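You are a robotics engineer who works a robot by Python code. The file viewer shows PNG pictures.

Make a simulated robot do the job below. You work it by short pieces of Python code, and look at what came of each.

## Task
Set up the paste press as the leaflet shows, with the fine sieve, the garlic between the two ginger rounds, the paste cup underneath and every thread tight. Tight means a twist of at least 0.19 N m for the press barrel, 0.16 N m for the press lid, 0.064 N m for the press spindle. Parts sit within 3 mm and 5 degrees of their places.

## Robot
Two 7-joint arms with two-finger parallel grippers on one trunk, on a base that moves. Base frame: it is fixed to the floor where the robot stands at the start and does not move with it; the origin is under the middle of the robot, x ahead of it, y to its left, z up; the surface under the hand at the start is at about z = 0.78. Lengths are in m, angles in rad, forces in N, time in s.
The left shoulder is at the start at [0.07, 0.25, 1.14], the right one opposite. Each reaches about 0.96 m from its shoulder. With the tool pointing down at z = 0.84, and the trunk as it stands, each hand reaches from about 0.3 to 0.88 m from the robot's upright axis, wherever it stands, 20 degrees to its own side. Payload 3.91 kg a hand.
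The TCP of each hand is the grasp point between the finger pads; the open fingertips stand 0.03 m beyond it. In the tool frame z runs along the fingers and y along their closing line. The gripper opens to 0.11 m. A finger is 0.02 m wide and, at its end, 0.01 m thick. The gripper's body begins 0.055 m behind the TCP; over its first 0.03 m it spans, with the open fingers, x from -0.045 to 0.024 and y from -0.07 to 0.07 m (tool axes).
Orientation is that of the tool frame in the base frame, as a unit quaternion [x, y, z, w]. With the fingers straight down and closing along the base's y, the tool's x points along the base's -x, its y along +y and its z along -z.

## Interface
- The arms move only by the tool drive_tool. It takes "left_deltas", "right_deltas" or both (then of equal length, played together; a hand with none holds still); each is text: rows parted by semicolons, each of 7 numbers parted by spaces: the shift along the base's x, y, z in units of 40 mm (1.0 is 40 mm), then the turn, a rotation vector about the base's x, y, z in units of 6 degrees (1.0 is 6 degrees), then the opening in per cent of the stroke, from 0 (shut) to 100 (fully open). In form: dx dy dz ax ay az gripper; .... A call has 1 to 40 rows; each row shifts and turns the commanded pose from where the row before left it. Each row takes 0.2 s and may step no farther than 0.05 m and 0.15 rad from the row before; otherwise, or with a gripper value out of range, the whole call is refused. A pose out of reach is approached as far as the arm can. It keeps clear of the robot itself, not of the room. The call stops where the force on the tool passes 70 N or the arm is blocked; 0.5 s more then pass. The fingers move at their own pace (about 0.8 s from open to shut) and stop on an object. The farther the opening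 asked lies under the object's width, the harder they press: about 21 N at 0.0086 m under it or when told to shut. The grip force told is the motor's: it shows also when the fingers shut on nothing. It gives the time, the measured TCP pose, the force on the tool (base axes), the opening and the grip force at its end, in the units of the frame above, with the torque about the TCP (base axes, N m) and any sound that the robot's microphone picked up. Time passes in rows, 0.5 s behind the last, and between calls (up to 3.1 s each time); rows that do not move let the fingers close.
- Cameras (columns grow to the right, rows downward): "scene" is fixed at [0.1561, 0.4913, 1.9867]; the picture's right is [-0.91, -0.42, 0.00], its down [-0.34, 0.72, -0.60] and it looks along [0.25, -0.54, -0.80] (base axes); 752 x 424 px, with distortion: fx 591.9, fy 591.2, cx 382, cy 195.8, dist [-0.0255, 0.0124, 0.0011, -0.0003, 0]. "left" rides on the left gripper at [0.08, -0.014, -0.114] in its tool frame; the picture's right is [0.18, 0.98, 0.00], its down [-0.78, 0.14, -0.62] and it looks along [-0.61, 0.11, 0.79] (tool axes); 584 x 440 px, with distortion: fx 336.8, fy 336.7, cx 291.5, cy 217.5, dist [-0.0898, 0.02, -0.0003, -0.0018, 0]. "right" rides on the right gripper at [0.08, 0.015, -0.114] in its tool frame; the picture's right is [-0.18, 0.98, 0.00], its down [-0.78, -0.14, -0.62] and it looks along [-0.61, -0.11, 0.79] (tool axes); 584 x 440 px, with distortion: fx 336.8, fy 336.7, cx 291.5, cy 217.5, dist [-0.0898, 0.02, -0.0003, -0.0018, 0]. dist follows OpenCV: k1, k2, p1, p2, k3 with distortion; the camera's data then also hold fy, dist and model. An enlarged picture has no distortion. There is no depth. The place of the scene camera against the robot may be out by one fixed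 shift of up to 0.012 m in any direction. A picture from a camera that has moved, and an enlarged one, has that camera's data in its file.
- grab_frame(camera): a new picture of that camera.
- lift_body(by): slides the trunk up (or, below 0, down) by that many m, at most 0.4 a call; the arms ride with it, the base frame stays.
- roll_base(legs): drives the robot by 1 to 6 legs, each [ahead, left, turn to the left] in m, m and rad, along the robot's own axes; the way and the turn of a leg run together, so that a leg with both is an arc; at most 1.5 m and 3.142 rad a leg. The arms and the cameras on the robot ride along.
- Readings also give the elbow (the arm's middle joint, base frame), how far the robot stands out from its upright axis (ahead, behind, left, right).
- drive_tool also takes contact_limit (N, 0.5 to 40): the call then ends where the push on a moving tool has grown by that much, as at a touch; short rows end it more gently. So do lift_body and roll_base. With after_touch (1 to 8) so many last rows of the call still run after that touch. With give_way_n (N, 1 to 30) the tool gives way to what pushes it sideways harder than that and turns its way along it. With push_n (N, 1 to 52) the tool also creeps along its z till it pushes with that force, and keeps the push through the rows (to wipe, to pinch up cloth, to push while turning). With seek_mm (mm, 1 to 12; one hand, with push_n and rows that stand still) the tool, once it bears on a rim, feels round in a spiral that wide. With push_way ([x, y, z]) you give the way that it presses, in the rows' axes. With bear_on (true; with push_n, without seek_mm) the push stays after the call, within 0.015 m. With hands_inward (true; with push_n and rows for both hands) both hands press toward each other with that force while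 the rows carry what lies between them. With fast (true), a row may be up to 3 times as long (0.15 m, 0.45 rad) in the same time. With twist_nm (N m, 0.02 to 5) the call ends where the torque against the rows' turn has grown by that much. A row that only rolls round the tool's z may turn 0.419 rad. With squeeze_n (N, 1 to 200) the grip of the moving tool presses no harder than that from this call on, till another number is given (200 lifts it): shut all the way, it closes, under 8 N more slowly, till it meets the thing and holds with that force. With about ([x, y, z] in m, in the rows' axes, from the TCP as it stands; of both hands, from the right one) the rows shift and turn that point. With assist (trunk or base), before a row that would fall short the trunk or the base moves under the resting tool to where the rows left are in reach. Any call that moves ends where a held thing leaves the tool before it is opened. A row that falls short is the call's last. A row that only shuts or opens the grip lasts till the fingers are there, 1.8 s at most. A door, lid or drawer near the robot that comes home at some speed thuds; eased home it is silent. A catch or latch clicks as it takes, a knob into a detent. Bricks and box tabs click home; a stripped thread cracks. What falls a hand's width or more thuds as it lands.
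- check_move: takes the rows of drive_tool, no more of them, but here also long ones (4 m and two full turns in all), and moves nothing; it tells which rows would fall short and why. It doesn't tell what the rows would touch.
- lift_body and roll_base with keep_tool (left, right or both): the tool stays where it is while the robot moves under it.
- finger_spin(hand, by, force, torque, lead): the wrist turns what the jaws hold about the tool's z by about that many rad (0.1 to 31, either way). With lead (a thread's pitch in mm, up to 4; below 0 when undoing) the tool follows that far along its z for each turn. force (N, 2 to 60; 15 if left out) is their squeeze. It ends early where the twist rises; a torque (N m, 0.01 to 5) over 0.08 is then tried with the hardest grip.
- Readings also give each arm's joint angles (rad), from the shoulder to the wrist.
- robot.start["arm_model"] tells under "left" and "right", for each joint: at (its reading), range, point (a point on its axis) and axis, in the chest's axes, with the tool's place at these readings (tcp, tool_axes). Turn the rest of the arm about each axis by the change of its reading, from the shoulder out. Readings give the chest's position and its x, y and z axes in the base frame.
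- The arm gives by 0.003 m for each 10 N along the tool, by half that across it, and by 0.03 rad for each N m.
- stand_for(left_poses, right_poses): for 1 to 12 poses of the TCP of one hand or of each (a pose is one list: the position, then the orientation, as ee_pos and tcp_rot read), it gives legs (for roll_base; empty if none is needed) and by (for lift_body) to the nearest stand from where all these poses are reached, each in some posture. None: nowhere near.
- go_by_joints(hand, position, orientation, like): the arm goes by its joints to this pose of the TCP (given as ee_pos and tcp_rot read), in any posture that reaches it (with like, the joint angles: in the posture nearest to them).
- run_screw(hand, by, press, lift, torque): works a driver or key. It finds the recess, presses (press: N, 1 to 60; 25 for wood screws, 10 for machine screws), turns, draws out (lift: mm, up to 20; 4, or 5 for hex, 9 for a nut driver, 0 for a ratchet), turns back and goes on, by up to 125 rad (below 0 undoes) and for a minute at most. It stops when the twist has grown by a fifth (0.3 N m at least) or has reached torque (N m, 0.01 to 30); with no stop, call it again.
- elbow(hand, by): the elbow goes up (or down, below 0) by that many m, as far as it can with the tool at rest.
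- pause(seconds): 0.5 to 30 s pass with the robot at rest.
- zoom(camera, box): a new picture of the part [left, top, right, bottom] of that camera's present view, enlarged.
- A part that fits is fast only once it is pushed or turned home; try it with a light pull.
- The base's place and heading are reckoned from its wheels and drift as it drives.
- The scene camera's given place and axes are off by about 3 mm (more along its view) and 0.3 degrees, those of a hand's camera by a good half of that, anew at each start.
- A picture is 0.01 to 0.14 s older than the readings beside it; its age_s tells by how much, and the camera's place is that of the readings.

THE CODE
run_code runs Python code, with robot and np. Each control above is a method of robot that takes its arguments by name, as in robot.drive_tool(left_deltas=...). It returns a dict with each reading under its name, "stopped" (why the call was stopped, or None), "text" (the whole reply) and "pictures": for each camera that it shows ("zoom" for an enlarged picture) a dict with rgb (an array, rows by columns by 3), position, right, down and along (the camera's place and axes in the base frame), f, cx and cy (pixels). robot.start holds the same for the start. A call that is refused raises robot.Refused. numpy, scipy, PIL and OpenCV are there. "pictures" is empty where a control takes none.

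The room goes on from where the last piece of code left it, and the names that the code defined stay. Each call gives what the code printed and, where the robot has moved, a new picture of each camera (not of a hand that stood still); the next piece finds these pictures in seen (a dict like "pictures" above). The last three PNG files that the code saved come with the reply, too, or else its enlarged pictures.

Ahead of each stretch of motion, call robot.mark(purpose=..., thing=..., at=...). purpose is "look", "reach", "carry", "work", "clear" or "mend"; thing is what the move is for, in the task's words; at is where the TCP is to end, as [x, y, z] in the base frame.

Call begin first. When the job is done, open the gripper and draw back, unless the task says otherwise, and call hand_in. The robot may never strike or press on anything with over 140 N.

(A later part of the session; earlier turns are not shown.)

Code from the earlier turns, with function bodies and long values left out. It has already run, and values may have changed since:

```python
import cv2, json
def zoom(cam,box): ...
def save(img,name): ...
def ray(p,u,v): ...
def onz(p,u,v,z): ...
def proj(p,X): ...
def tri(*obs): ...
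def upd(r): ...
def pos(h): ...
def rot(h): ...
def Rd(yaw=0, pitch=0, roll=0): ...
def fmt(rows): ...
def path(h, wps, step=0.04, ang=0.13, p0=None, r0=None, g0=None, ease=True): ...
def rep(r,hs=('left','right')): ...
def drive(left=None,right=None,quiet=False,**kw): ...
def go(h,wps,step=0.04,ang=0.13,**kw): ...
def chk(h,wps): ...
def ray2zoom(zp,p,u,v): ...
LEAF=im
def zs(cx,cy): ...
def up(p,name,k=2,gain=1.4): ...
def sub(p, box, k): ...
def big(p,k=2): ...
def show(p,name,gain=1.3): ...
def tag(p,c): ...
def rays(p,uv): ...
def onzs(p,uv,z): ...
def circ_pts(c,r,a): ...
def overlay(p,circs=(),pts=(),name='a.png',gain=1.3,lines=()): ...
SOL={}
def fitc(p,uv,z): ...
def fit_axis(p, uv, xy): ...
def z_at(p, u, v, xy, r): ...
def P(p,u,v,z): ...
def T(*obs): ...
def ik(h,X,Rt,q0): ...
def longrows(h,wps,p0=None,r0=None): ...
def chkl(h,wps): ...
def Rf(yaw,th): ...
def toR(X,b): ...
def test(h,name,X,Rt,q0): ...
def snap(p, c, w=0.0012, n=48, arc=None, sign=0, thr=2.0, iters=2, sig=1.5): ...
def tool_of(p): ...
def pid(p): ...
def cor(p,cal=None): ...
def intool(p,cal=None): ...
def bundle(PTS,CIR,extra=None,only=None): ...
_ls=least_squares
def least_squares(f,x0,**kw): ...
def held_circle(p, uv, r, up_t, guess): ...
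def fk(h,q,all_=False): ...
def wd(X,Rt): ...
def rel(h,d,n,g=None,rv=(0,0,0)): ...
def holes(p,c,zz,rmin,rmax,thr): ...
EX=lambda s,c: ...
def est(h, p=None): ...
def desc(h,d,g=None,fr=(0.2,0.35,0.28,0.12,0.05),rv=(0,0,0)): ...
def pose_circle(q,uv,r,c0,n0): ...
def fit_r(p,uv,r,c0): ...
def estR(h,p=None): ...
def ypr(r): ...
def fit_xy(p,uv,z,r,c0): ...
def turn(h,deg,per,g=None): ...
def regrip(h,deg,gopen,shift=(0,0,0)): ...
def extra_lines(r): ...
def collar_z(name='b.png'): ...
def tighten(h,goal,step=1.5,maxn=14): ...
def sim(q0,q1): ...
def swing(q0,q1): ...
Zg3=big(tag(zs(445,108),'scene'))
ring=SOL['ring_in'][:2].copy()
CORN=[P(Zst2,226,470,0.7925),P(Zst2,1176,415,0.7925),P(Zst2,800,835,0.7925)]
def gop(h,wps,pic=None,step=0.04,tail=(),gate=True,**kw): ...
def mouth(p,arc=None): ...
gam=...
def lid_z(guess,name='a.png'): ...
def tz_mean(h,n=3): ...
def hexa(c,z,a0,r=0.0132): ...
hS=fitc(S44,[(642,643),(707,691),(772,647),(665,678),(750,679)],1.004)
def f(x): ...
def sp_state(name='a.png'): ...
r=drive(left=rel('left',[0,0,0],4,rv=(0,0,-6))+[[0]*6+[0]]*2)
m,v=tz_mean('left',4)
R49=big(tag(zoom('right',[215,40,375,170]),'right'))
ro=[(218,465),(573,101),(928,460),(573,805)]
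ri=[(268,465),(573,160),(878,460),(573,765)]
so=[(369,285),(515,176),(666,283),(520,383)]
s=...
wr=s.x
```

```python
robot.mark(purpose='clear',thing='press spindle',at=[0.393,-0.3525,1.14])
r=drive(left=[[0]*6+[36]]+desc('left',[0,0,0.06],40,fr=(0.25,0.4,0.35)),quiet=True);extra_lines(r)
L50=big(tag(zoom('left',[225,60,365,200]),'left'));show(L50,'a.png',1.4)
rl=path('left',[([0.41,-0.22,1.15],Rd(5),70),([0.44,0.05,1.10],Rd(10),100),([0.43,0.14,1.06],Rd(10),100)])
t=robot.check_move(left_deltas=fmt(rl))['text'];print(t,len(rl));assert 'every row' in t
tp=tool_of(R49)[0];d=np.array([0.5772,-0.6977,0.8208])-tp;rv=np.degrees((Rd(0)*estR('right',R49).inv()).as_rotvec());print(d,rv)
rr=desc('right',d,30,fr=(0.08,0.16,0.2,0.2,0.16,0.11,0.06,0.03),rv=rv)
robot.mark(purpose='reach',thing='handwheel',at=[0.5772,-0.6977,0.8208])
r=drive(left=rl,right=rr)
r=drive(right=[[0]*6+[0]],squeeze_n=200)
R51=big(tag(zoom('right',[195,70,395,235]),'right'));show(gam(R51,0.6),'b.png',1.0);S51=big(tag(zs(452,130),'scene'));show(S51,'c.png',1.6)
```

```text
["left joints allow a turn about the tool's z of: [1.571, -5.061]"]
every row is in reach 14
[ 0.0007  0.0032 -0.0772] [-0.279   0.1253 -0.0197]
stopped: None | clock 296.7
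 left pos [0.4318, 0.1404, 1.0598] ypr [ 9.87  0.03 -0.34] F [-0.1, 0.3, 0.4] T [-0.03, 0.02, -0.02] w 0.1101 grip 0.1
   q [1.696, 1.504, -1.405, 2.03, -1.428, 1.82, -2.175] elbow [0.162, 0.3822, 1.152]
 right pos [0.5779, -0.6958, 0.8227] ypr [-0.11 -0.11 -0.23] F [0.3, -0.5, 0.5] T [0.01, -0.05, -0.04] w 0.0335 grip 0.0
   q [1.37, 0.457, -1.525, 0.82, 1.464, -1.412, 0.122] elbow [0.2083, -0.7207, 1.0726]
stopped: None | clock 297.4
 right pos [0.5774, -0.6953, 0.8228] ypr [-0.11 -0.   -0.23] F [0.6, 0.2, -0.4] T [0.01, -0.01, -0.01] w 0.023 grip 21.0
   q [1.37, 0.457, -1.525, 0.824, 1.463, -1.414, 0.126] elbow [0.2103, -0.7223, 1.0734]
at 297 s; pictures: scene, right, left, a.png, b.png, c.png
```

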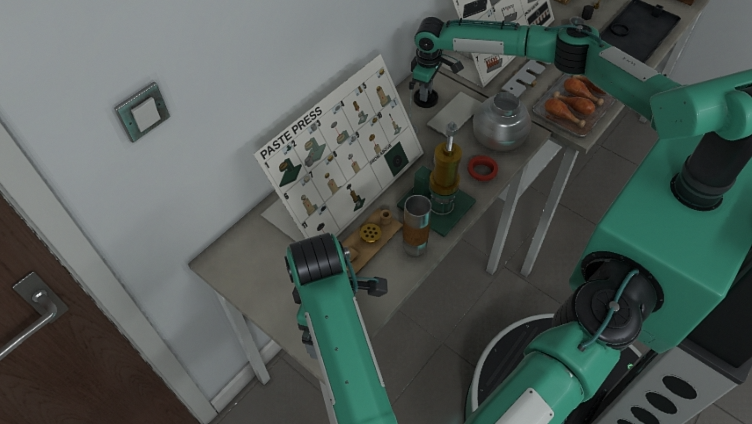

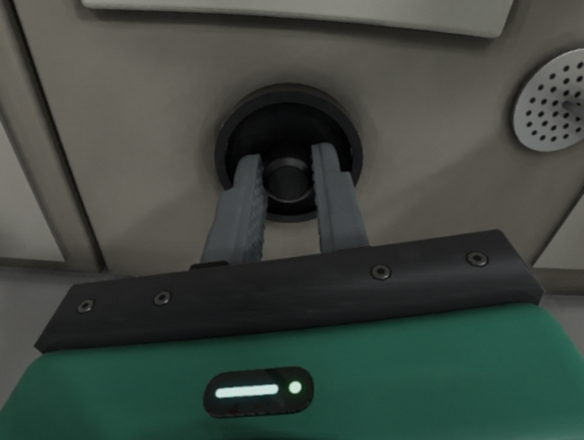

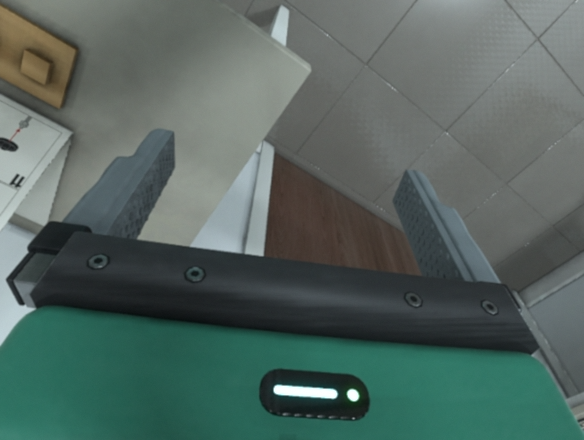

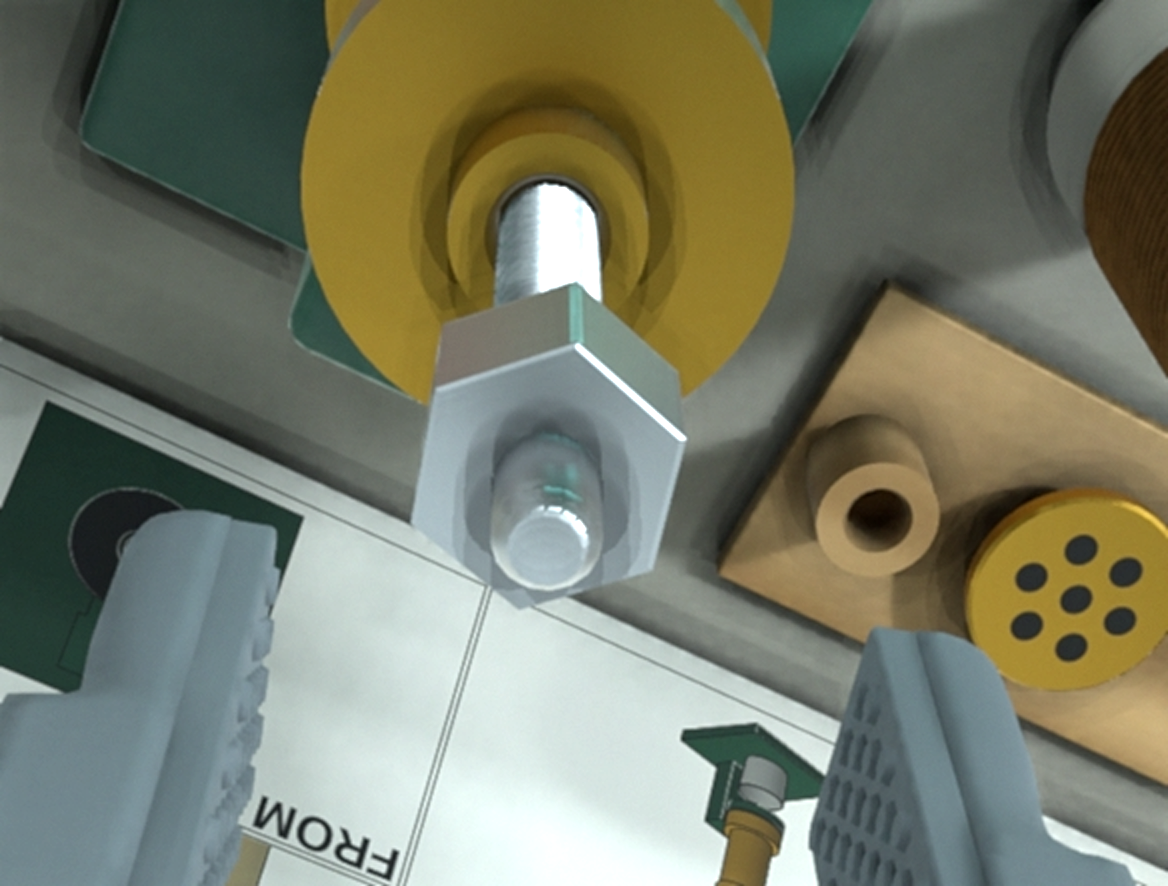

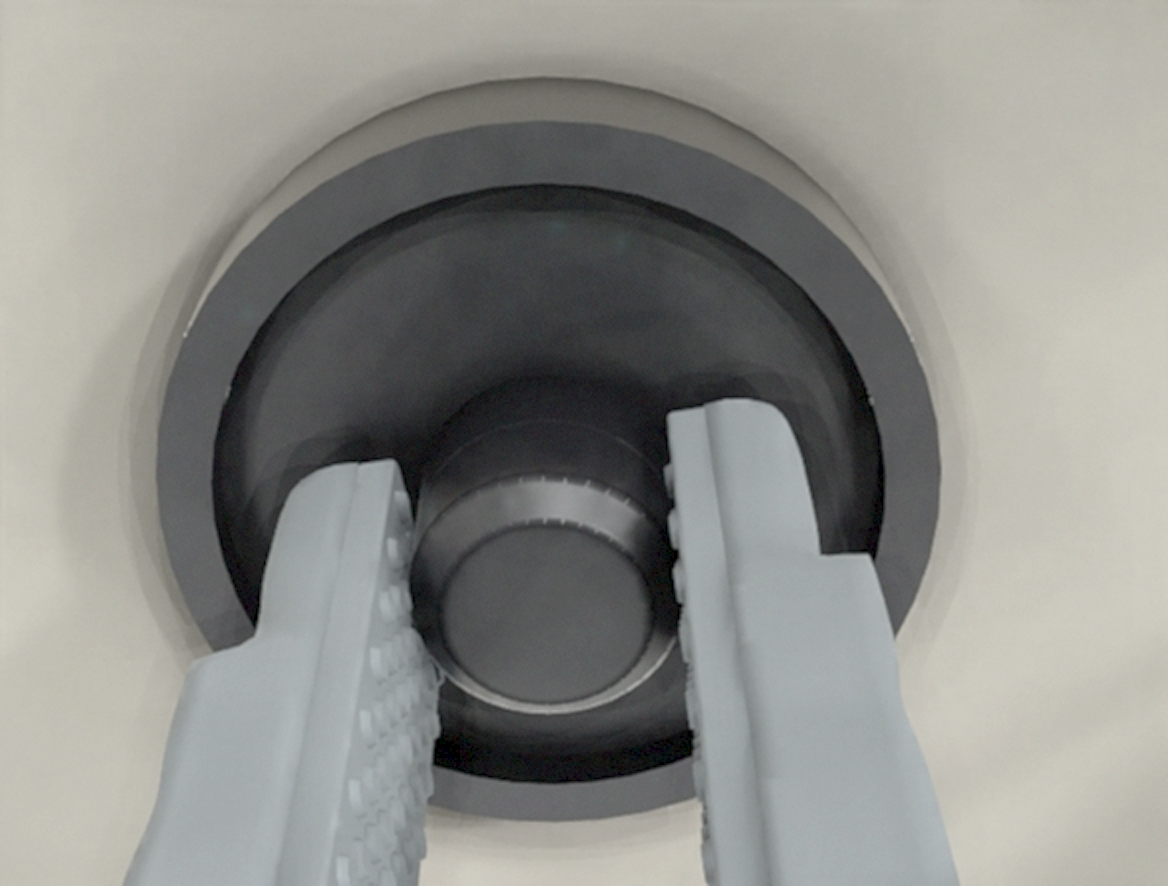

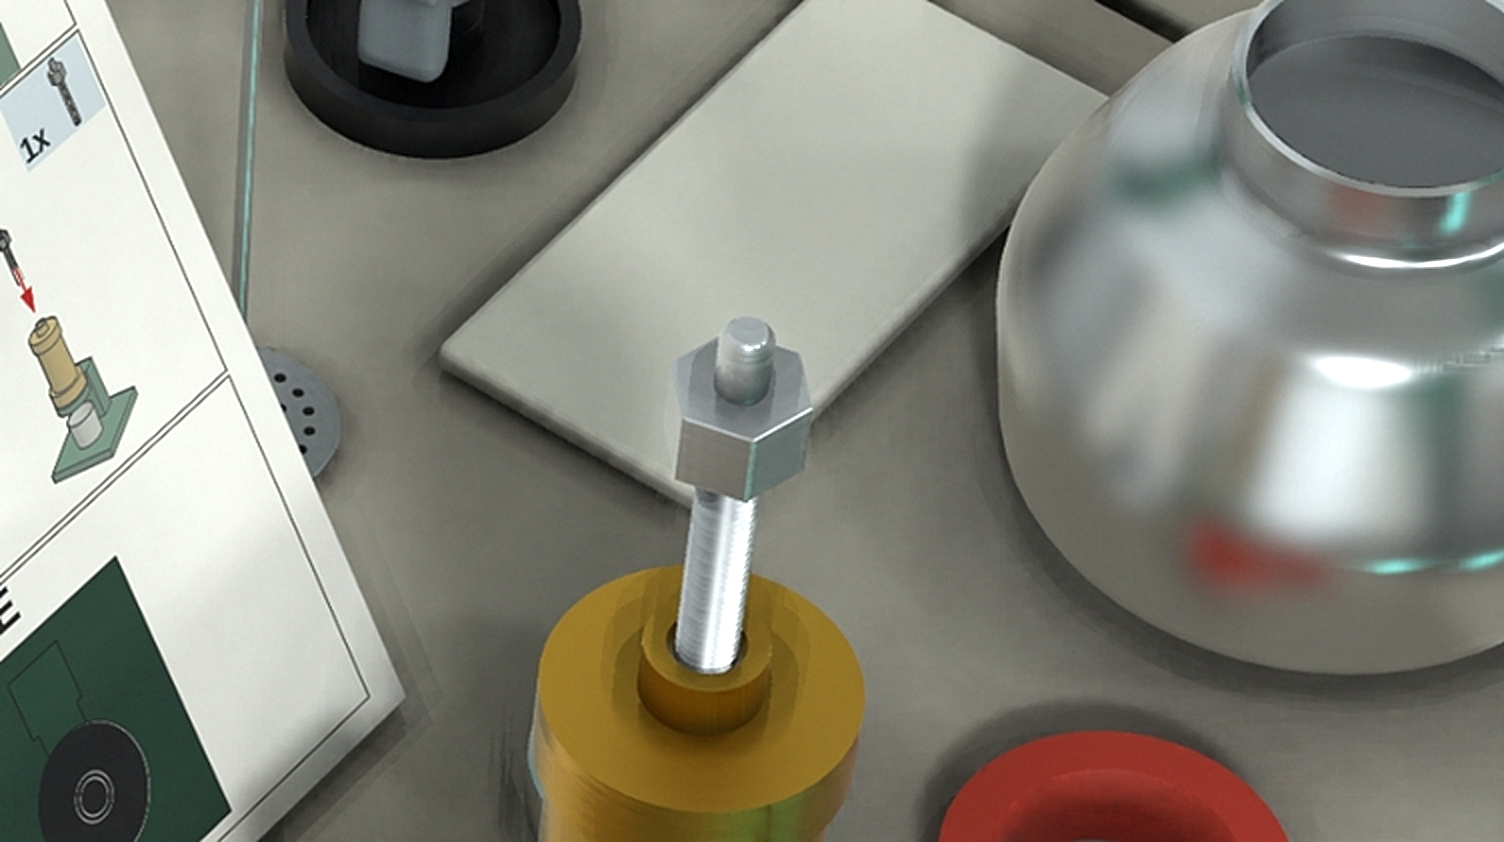

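```python
pinS=P(S51,747,331,z_at(S51,747,331,hS,0.0));print('pin',pinS)
robot.mark(purpose='carry',thing='handwheel',at=[0.3938,-0.3523,1.116])
r=gop('right',[([0.573,-0.694,0.96],Rd(0),0),([0.50,-0.60,1.10],Rd(8),0),([0.412,-0.385,1.17],Rd(16),0),([0.3938,-0.3523,1.146],Rd(16),0,0.022)],pic=R51,step=0.038)
R52=big(tag(zoom('right',[185,30,405,235]),'right'));S52=big(tag(zs(452,125),'scene'));show(gam(R52,0.6),'a.png',1.0);show(gam(S52,0.6),'b.png',1.0)
```

```text
pin [ 0.3934 -0.3521  1.0864]
stopped: None | clock 301.5
 right pos [0.3935, -0.3506, 1.1447] ypr [15.87  0.23  0.03] F [0.1, 0.3, -0.6] T [0.0, -0.01, -0.02] w 0.023 grip 20.8
   q [1.901, 0.33, -1.459, 1.677, 1.909, -1.747, 0.867] elbow [0.2251, -0.6749, 1.2682]
at 301 s; pictures: scene, right, a.png, b.png
```

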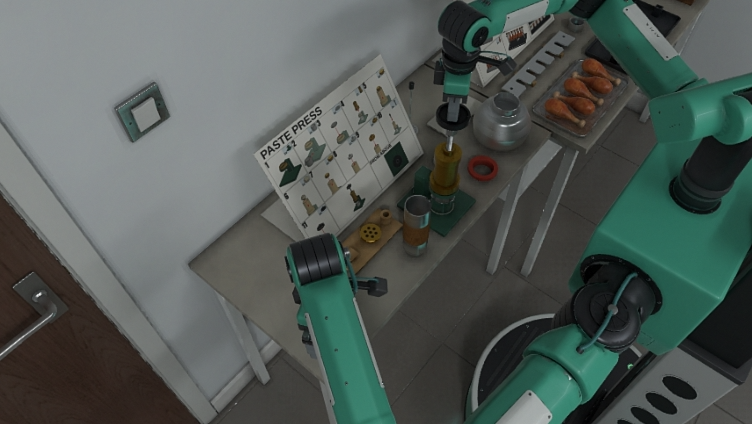

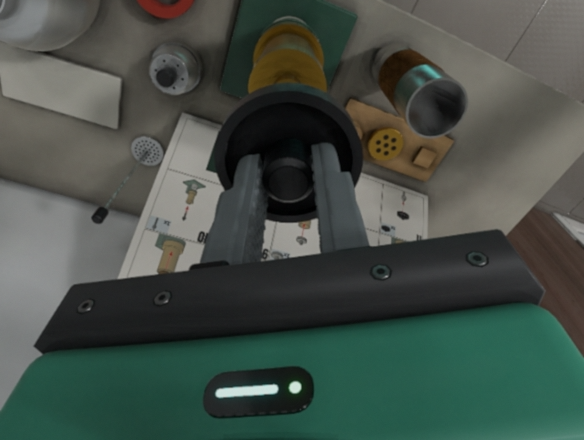

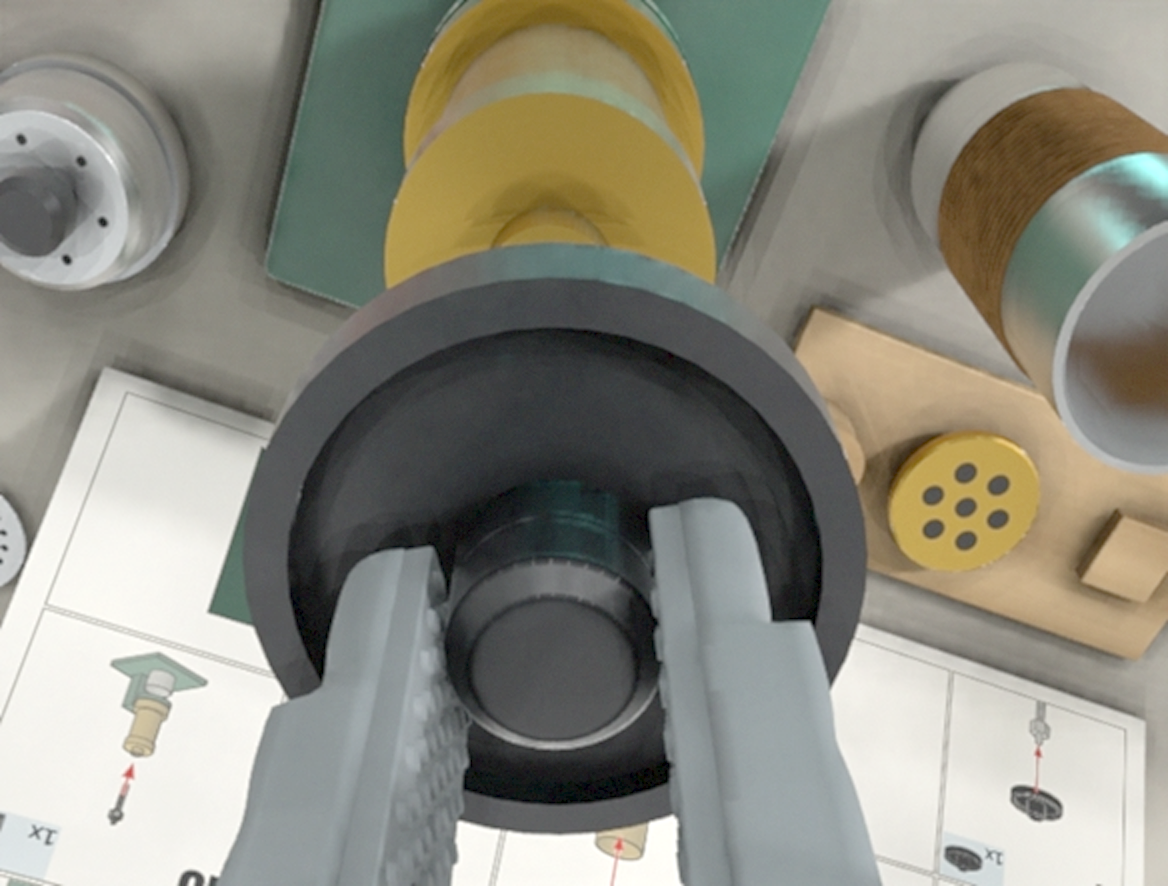

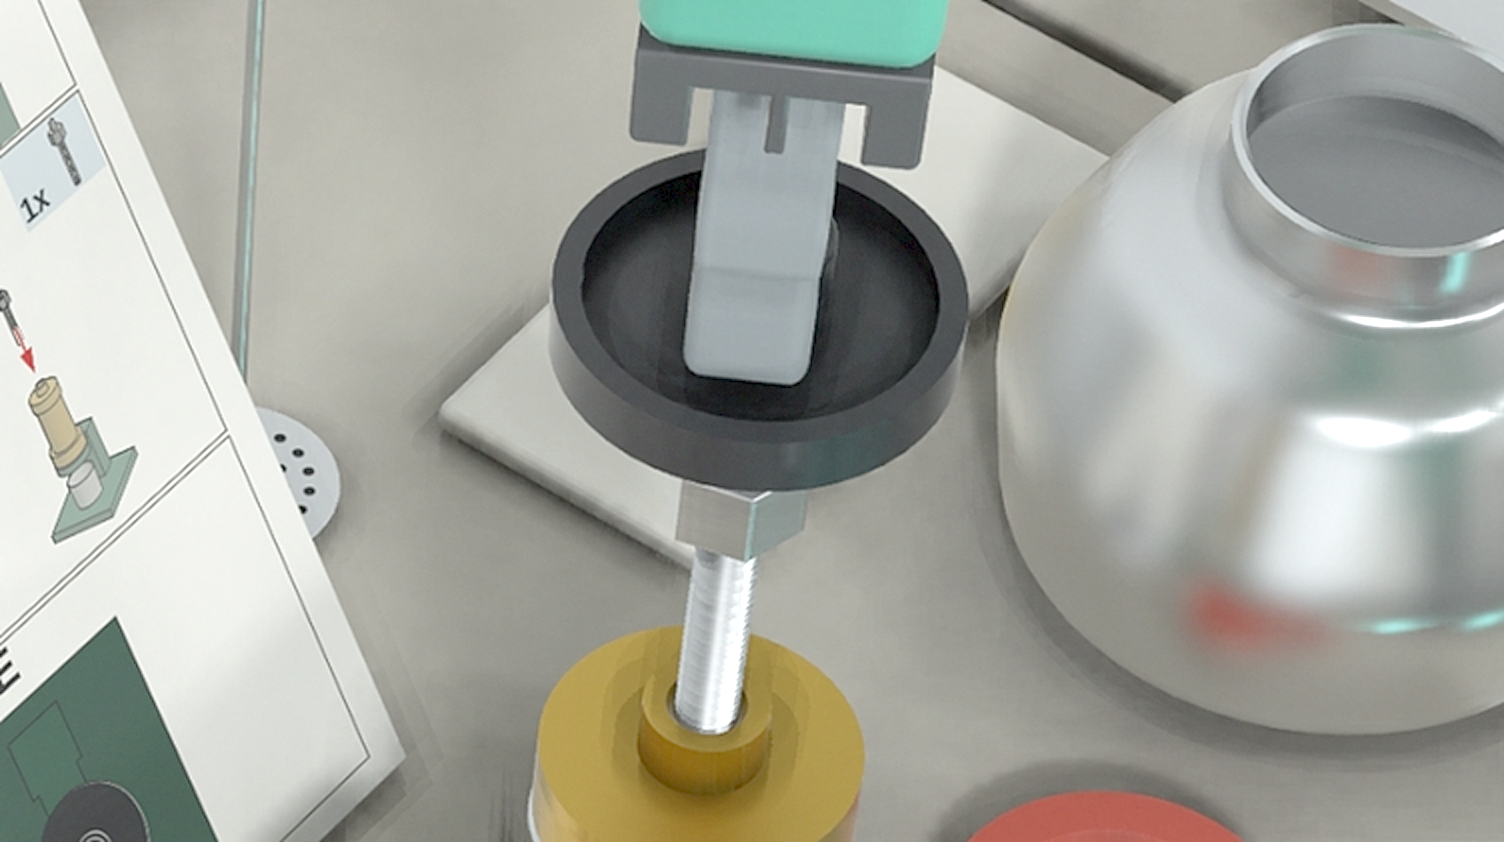

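```python
tp=tool_of(R52)[0];zw=tp[2]-0.032
G52=gam(R52,0.6);GS52=gam(S52,0.6)
uvw,cw=snap(G52,fitc(R52,[(288,565),(555,327),(822,560),(555,803)],zw),w=0.0006,sign=1);print(tp,cw,pose_circle(cor(R52),uvw,0.0308,cw[:3],[0,0,1]))
uvl,cl=snap(G52,fitc(R52,[(385,260),(440,135),(552,92),(665,135),(717,260)],0.9915),w=0.0007,arc=(105,290));print('lid',cl,fit_r(R52,uvl,0.0305,cl[:3]))
uvs,cs=snap(GS52,fitc(S52,[(582,287),(760,422),(940,305),(690,171),(850,190)],zw),w=0.0006,sign=1);print('scene',cs,len(uvs),cs[:2]-pinS[:2])
def f(x):
    a=np.linalg.norm(onzs(cor(R52),uvw,x[2])[:,:2]-cl[:2]-x[:2],axis=1)-x[3]
    b=np.linalg.norm(onzs(cor(S52),uvs,x[2])[:,:2]-pinS[:2]-x[:2],axis=1)-x[3]
    return np.r_[a,b]
s=_ls(f,[0,0,zw,0.0308],x_scale=0.001);wo=s.x;print(wo,np.abs(s.fun).max(),cw[:2]-cl[:2],ypr(estR('right',R52)))
```

```text
[ 0.3931 -0.3499  1.1444] [ 0.3929 -0.3501  1.1124  0.0309] (array([ 0.3926, -0.3502,  1.1129]), array([0.0042, 0.0008, 1.    ]), np.float64(0.00018436657205449583))
lid [ 0.3931 -0.352   0.9915  0.0306] (array([ 0.3929, -0.352 ,  0.992 ]), np.float64(0.00019))
scene [ 0.3932 -0.3509  1.1124  0.0309] 41 [-0.0002  0.0013]
[-0.0004  0.0018  1.1128  0.0309] 0.0002489484989645595 [-0.0002  0.0018] [15.92  0.27  0.05]
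at 301 s; pictures: none, as the robot has not moved
```

```python
z0=tp[2]
r=drive(right=desc('right',[0.0003,-0.0016,-0.009],fr=(0.6,0.4))+rel('right',[0,0,-0.026],12),contact_limit=4);extra_lines(r)
S53=big(tag(zs(452,125),'scene'));R53=big(tag(zoom('right',[185,30,405,235]),'right'));print(tool_of(R53)[0]-tp)
def wheel_scene(S,zg,name):
    G=gam(S,0.6);uv,c=snap(G,np.r_[pinS[:2],zg,0.0309],w=0.003,sign=1,iters=3)
    z=fit_axis(S,uv,pinS);q=cor(S);overlay(G,[np.r_[pinS[:2],z[0]]],name=name,gain=1.0);return z,c
print(wheel_scene(S53,tool_of(R53)[0][2]-0.0316,'a.png'))
```

```text
stopped: stopped in row 13 (right hand): the force on the tool changed by as much as was asked; the commanded pose now lies on the row's line, as far along as the tool got | clock 304.5
 right pos [0.3941, -0.3533, 1.1172] ypr [15.87  0.13 -0.1 ] F [1.1, 1.2, 0.8] T [-0.01, -0.08, 0.0] w 0.023 grip 21.1
   q [1.859, 0.344, -1.477, 1.714, 1.868, -1.716, 0.878] elbow [0.2263, -0.681, 1.2522]
 heard: snap
["right joints allow a turn about the tool's z of: [2.793, -3.84]", 'heard: snap', "stopped in row 13 (right hand): the force on the tool changed by as much as was asked; the commanded pose now lies on the row's line, as far along as the tool got"]
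[-0.0005 -0.0028 -0.0277]
((array([1.085, 0.031]), np.float64(0.0004)), array([ 0.3932, -0.3521,  1.0851,  0.0309]))
at 305 s; pictures: scene, right, a.png
```

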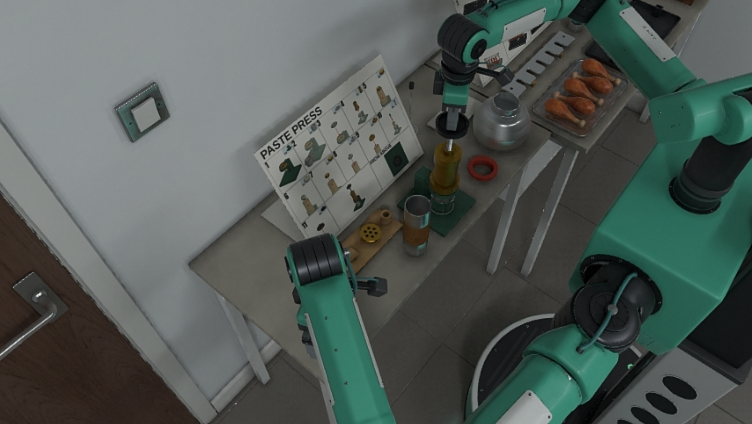

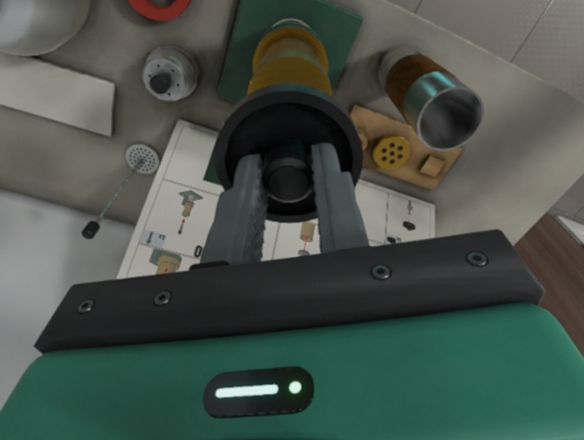

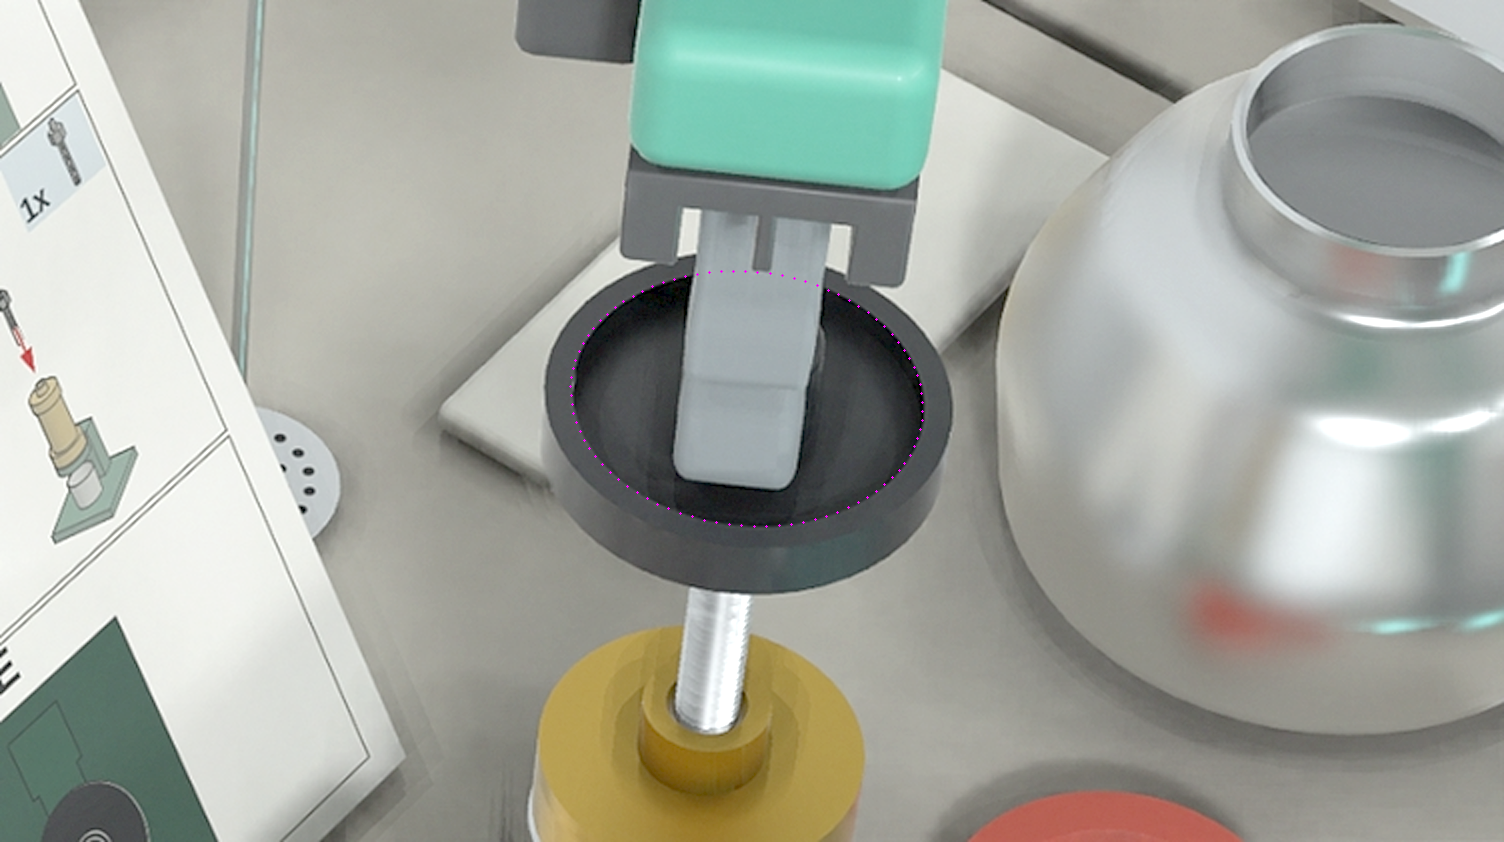

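```python
robot.mark(purpose='work',thing='handwheel',at=[0.3938,-0.3523,1.115])
r=drive(right=rel('right',[0,0,-0.0024],3)+[[0]*6+[0]]*3);extra_lines(r);print([l for l in r['text'].split('\n') if 'mean' in l])
S54=big(tag(zs(452,125),'scene'));print(wheel_scene(S54,1.085,'a.png'))
fz=r['right_wrist_force'][2]
```

```text
stopped: None | clock 305.8
 right pos [0.3945, -0.3533, 1.1172] ypr [15.87  0.23  0.03] F [-3.7, 1.7, 5.6] T [-0.05, 0.06, 0.03] w 0.023 grip 21.1
   q [1.857, 0.342, -1.477, 1.707, 1.869, -1.717, 0.874] elbow [0.2256, -0.6821, 1.2493]
["right joints allow a turn about the tool's z of: [2.793, -3.84]"]
['left_mean force: [0.15, -0.11, 0.07]', 'right_mean force: [-2.18, 2.25, 6.11]']
((array([1.0851, 0.0309]), np.float64(0.0002)), array([ 0.3934, -0.3522,  1.085 ,  0.0309]))
at 306 s; pictures: scene, a.png
```

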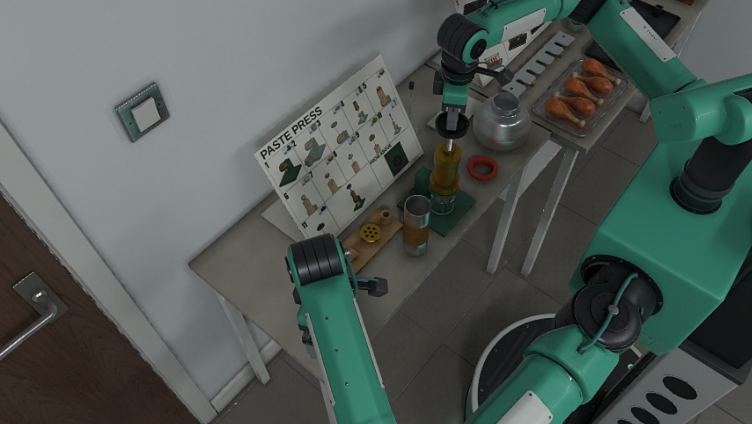

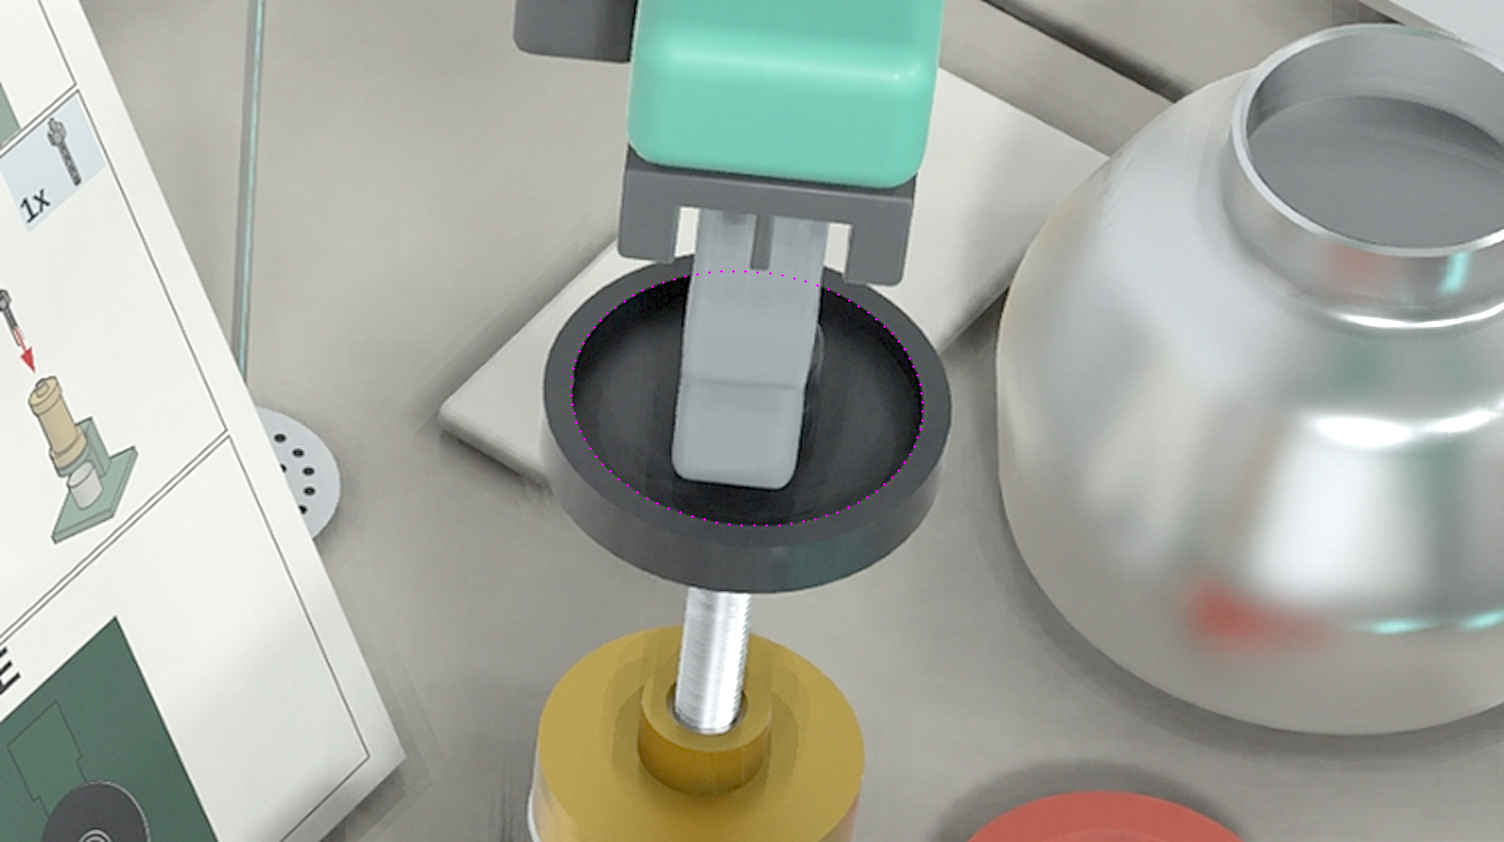

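```python
r=drive(right=rel('right',[0,0,0.004],4)+[[0]*6+[0]]*3);extra_lines(r);print([l for l in r['text'].split('\n') if 'mean' in l])
S55=big(tag(zs(452,125),'scene'));print(wheel_scene(S55,1.085,None))
```

```text
stopped: None | clock 307.3
 right pos [0.3946, -0.3534, 1.1172] ypr [15.87  0.34  0.05] F [-2.7, 2.7, -2.0] T [0.0, 0.0, 0.0] w 0.023 grip 21.2
   q [1.857, 0.342, -1.477, 1.709, 1.869, -1.717, 0.874] elbow [0.2256, -0.6821, 1.2493]
["right joints allow a turn about the tool's z of: [2.793, -3.84]"]
['left_mean force: [0.16, 0.0, -0.01]', 'right_mean force: [-2.65, 2.18, -2.53]']
((array([1.0851, 0.0309]), np.float64(0.0002)), array([ 0.3934, -0.3523,  1.085 ,  0.0309]))
at 307 s; pictures: scene, 350_zoom.png
```

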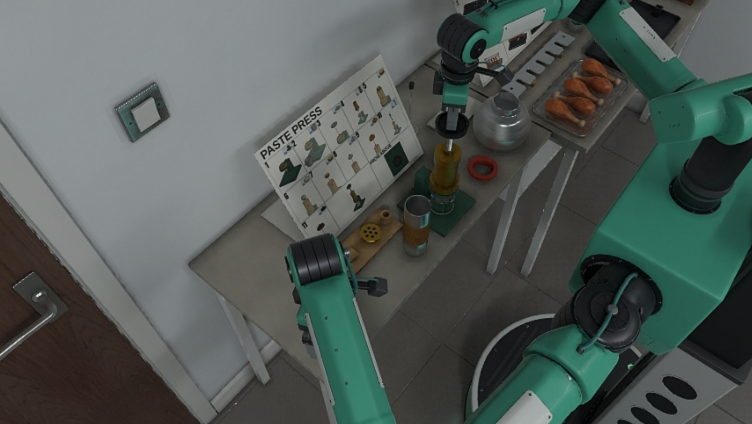

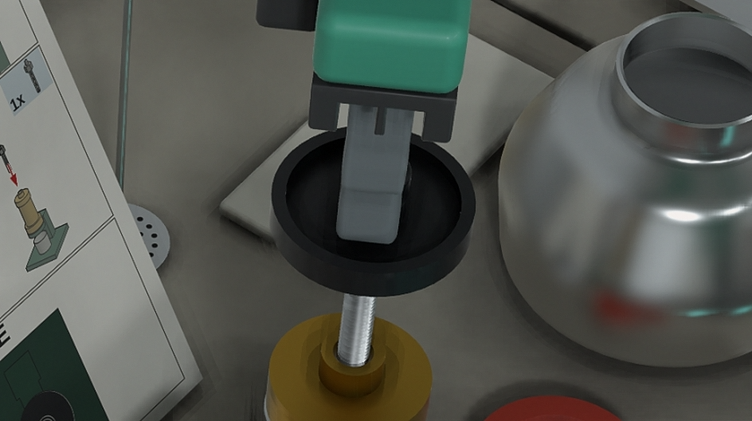

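```python
robot.mark(purpose='clear',thing='handwheel',at=[0.37,-0.60,1.14])
p=pos('right')
rows=[[0]*6+[30]]+path('right',[(p+[0,0,0.045],None,32,0.02),([0.385,-0.43,1.175],None,70),([0.37,-0.60,1.14],None,100)],g0=30)
t=robot.check_move(right_deltas=fmt(rows))['text'];print(t);assert 'every row' in t
r=drive(right=rows);extra_lines(r)
F1=big(tag(zs(452,135),'scene'));F2=big(tag(zs(440,200),'scene'));F3=tag(zoom('scene',[230,50,560,320]),'scene')
print(wheel_scene(F1,1.085,'a.png'))
overlay(F2,[np.r_[ring,0.8355,0.0291],SOL['white'],SOL['tumb']],pts=CORN+[],name='b.png',gain=1.6);show(big(F3),'c.png',1.4)
```

```text
every row is in reach
stopped: None | clock 311.2
 right pos [0.3697, -0.5993, 1.1419] ypr [16.21 -0.11 -0.02] F [-0.1, 0.1, 0.5] T [-0.01, 0.05, 0.01] w 0.1095 grip 0.1
   q [1.916, 0.841, -1.52, 1.763, 1.859, -1.82, 0.433] elbow [0.0806, -0.8187, 1.2333]
["right joints allow a turn about the tool's z of: [2.618, -3.491]"]
((array([1.085, 0.031]), np.float64(0.0003)), array([ 0.3933, -0.3522,  1.085 ,  0.031 ]))
at 311 s; pictures: scene, right, a.png, b.png, c.png
```

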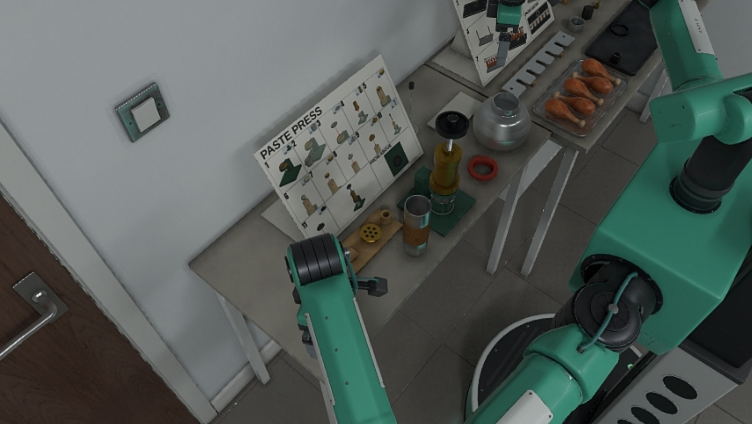

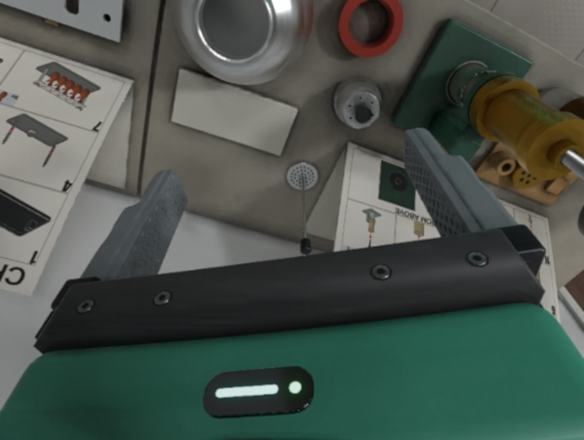

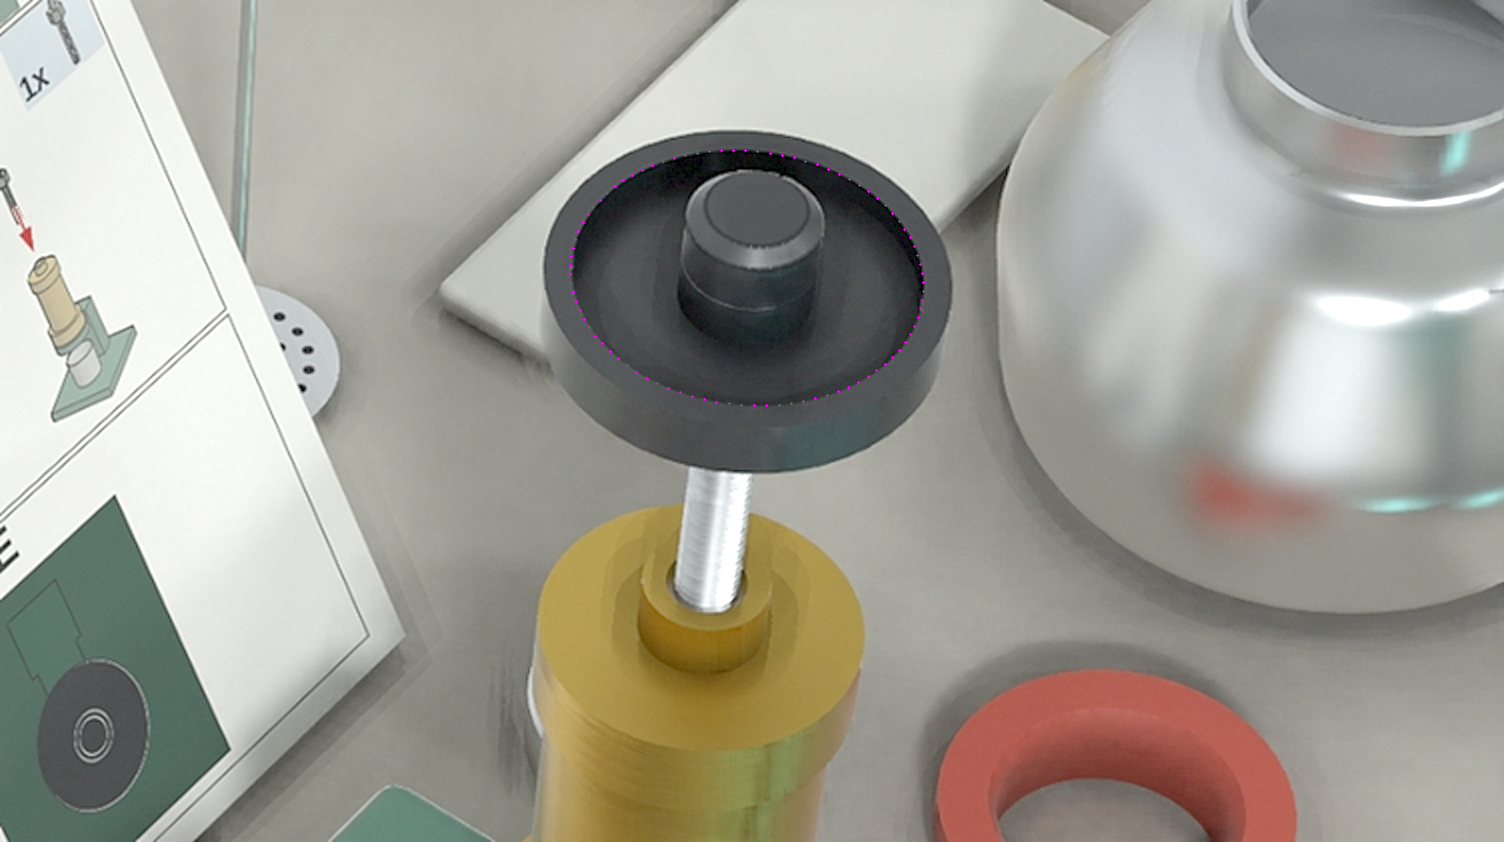

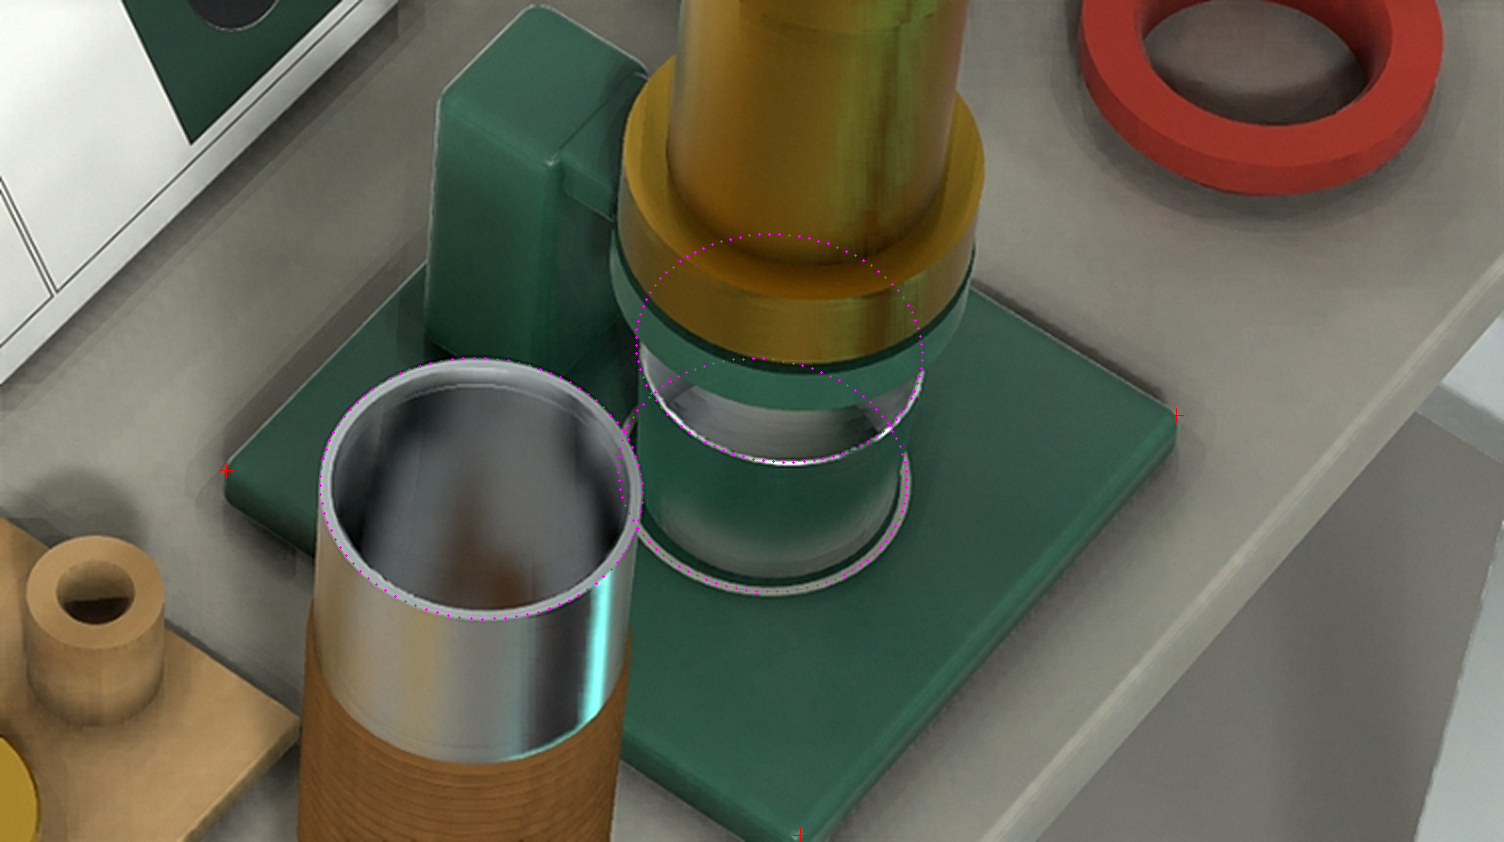

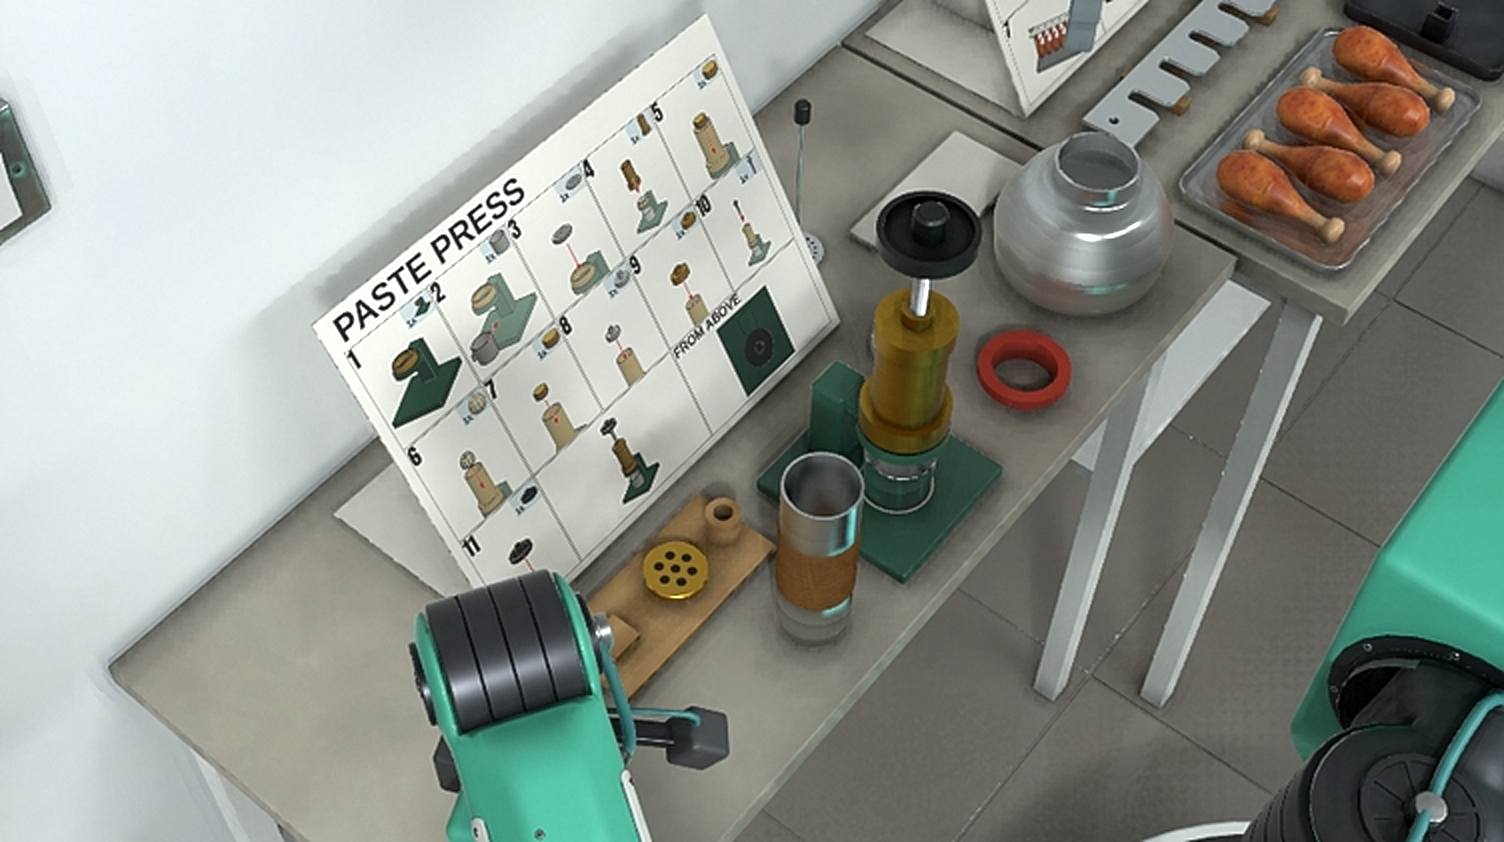

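Request:
hand_in()

```text
Handed in.
```

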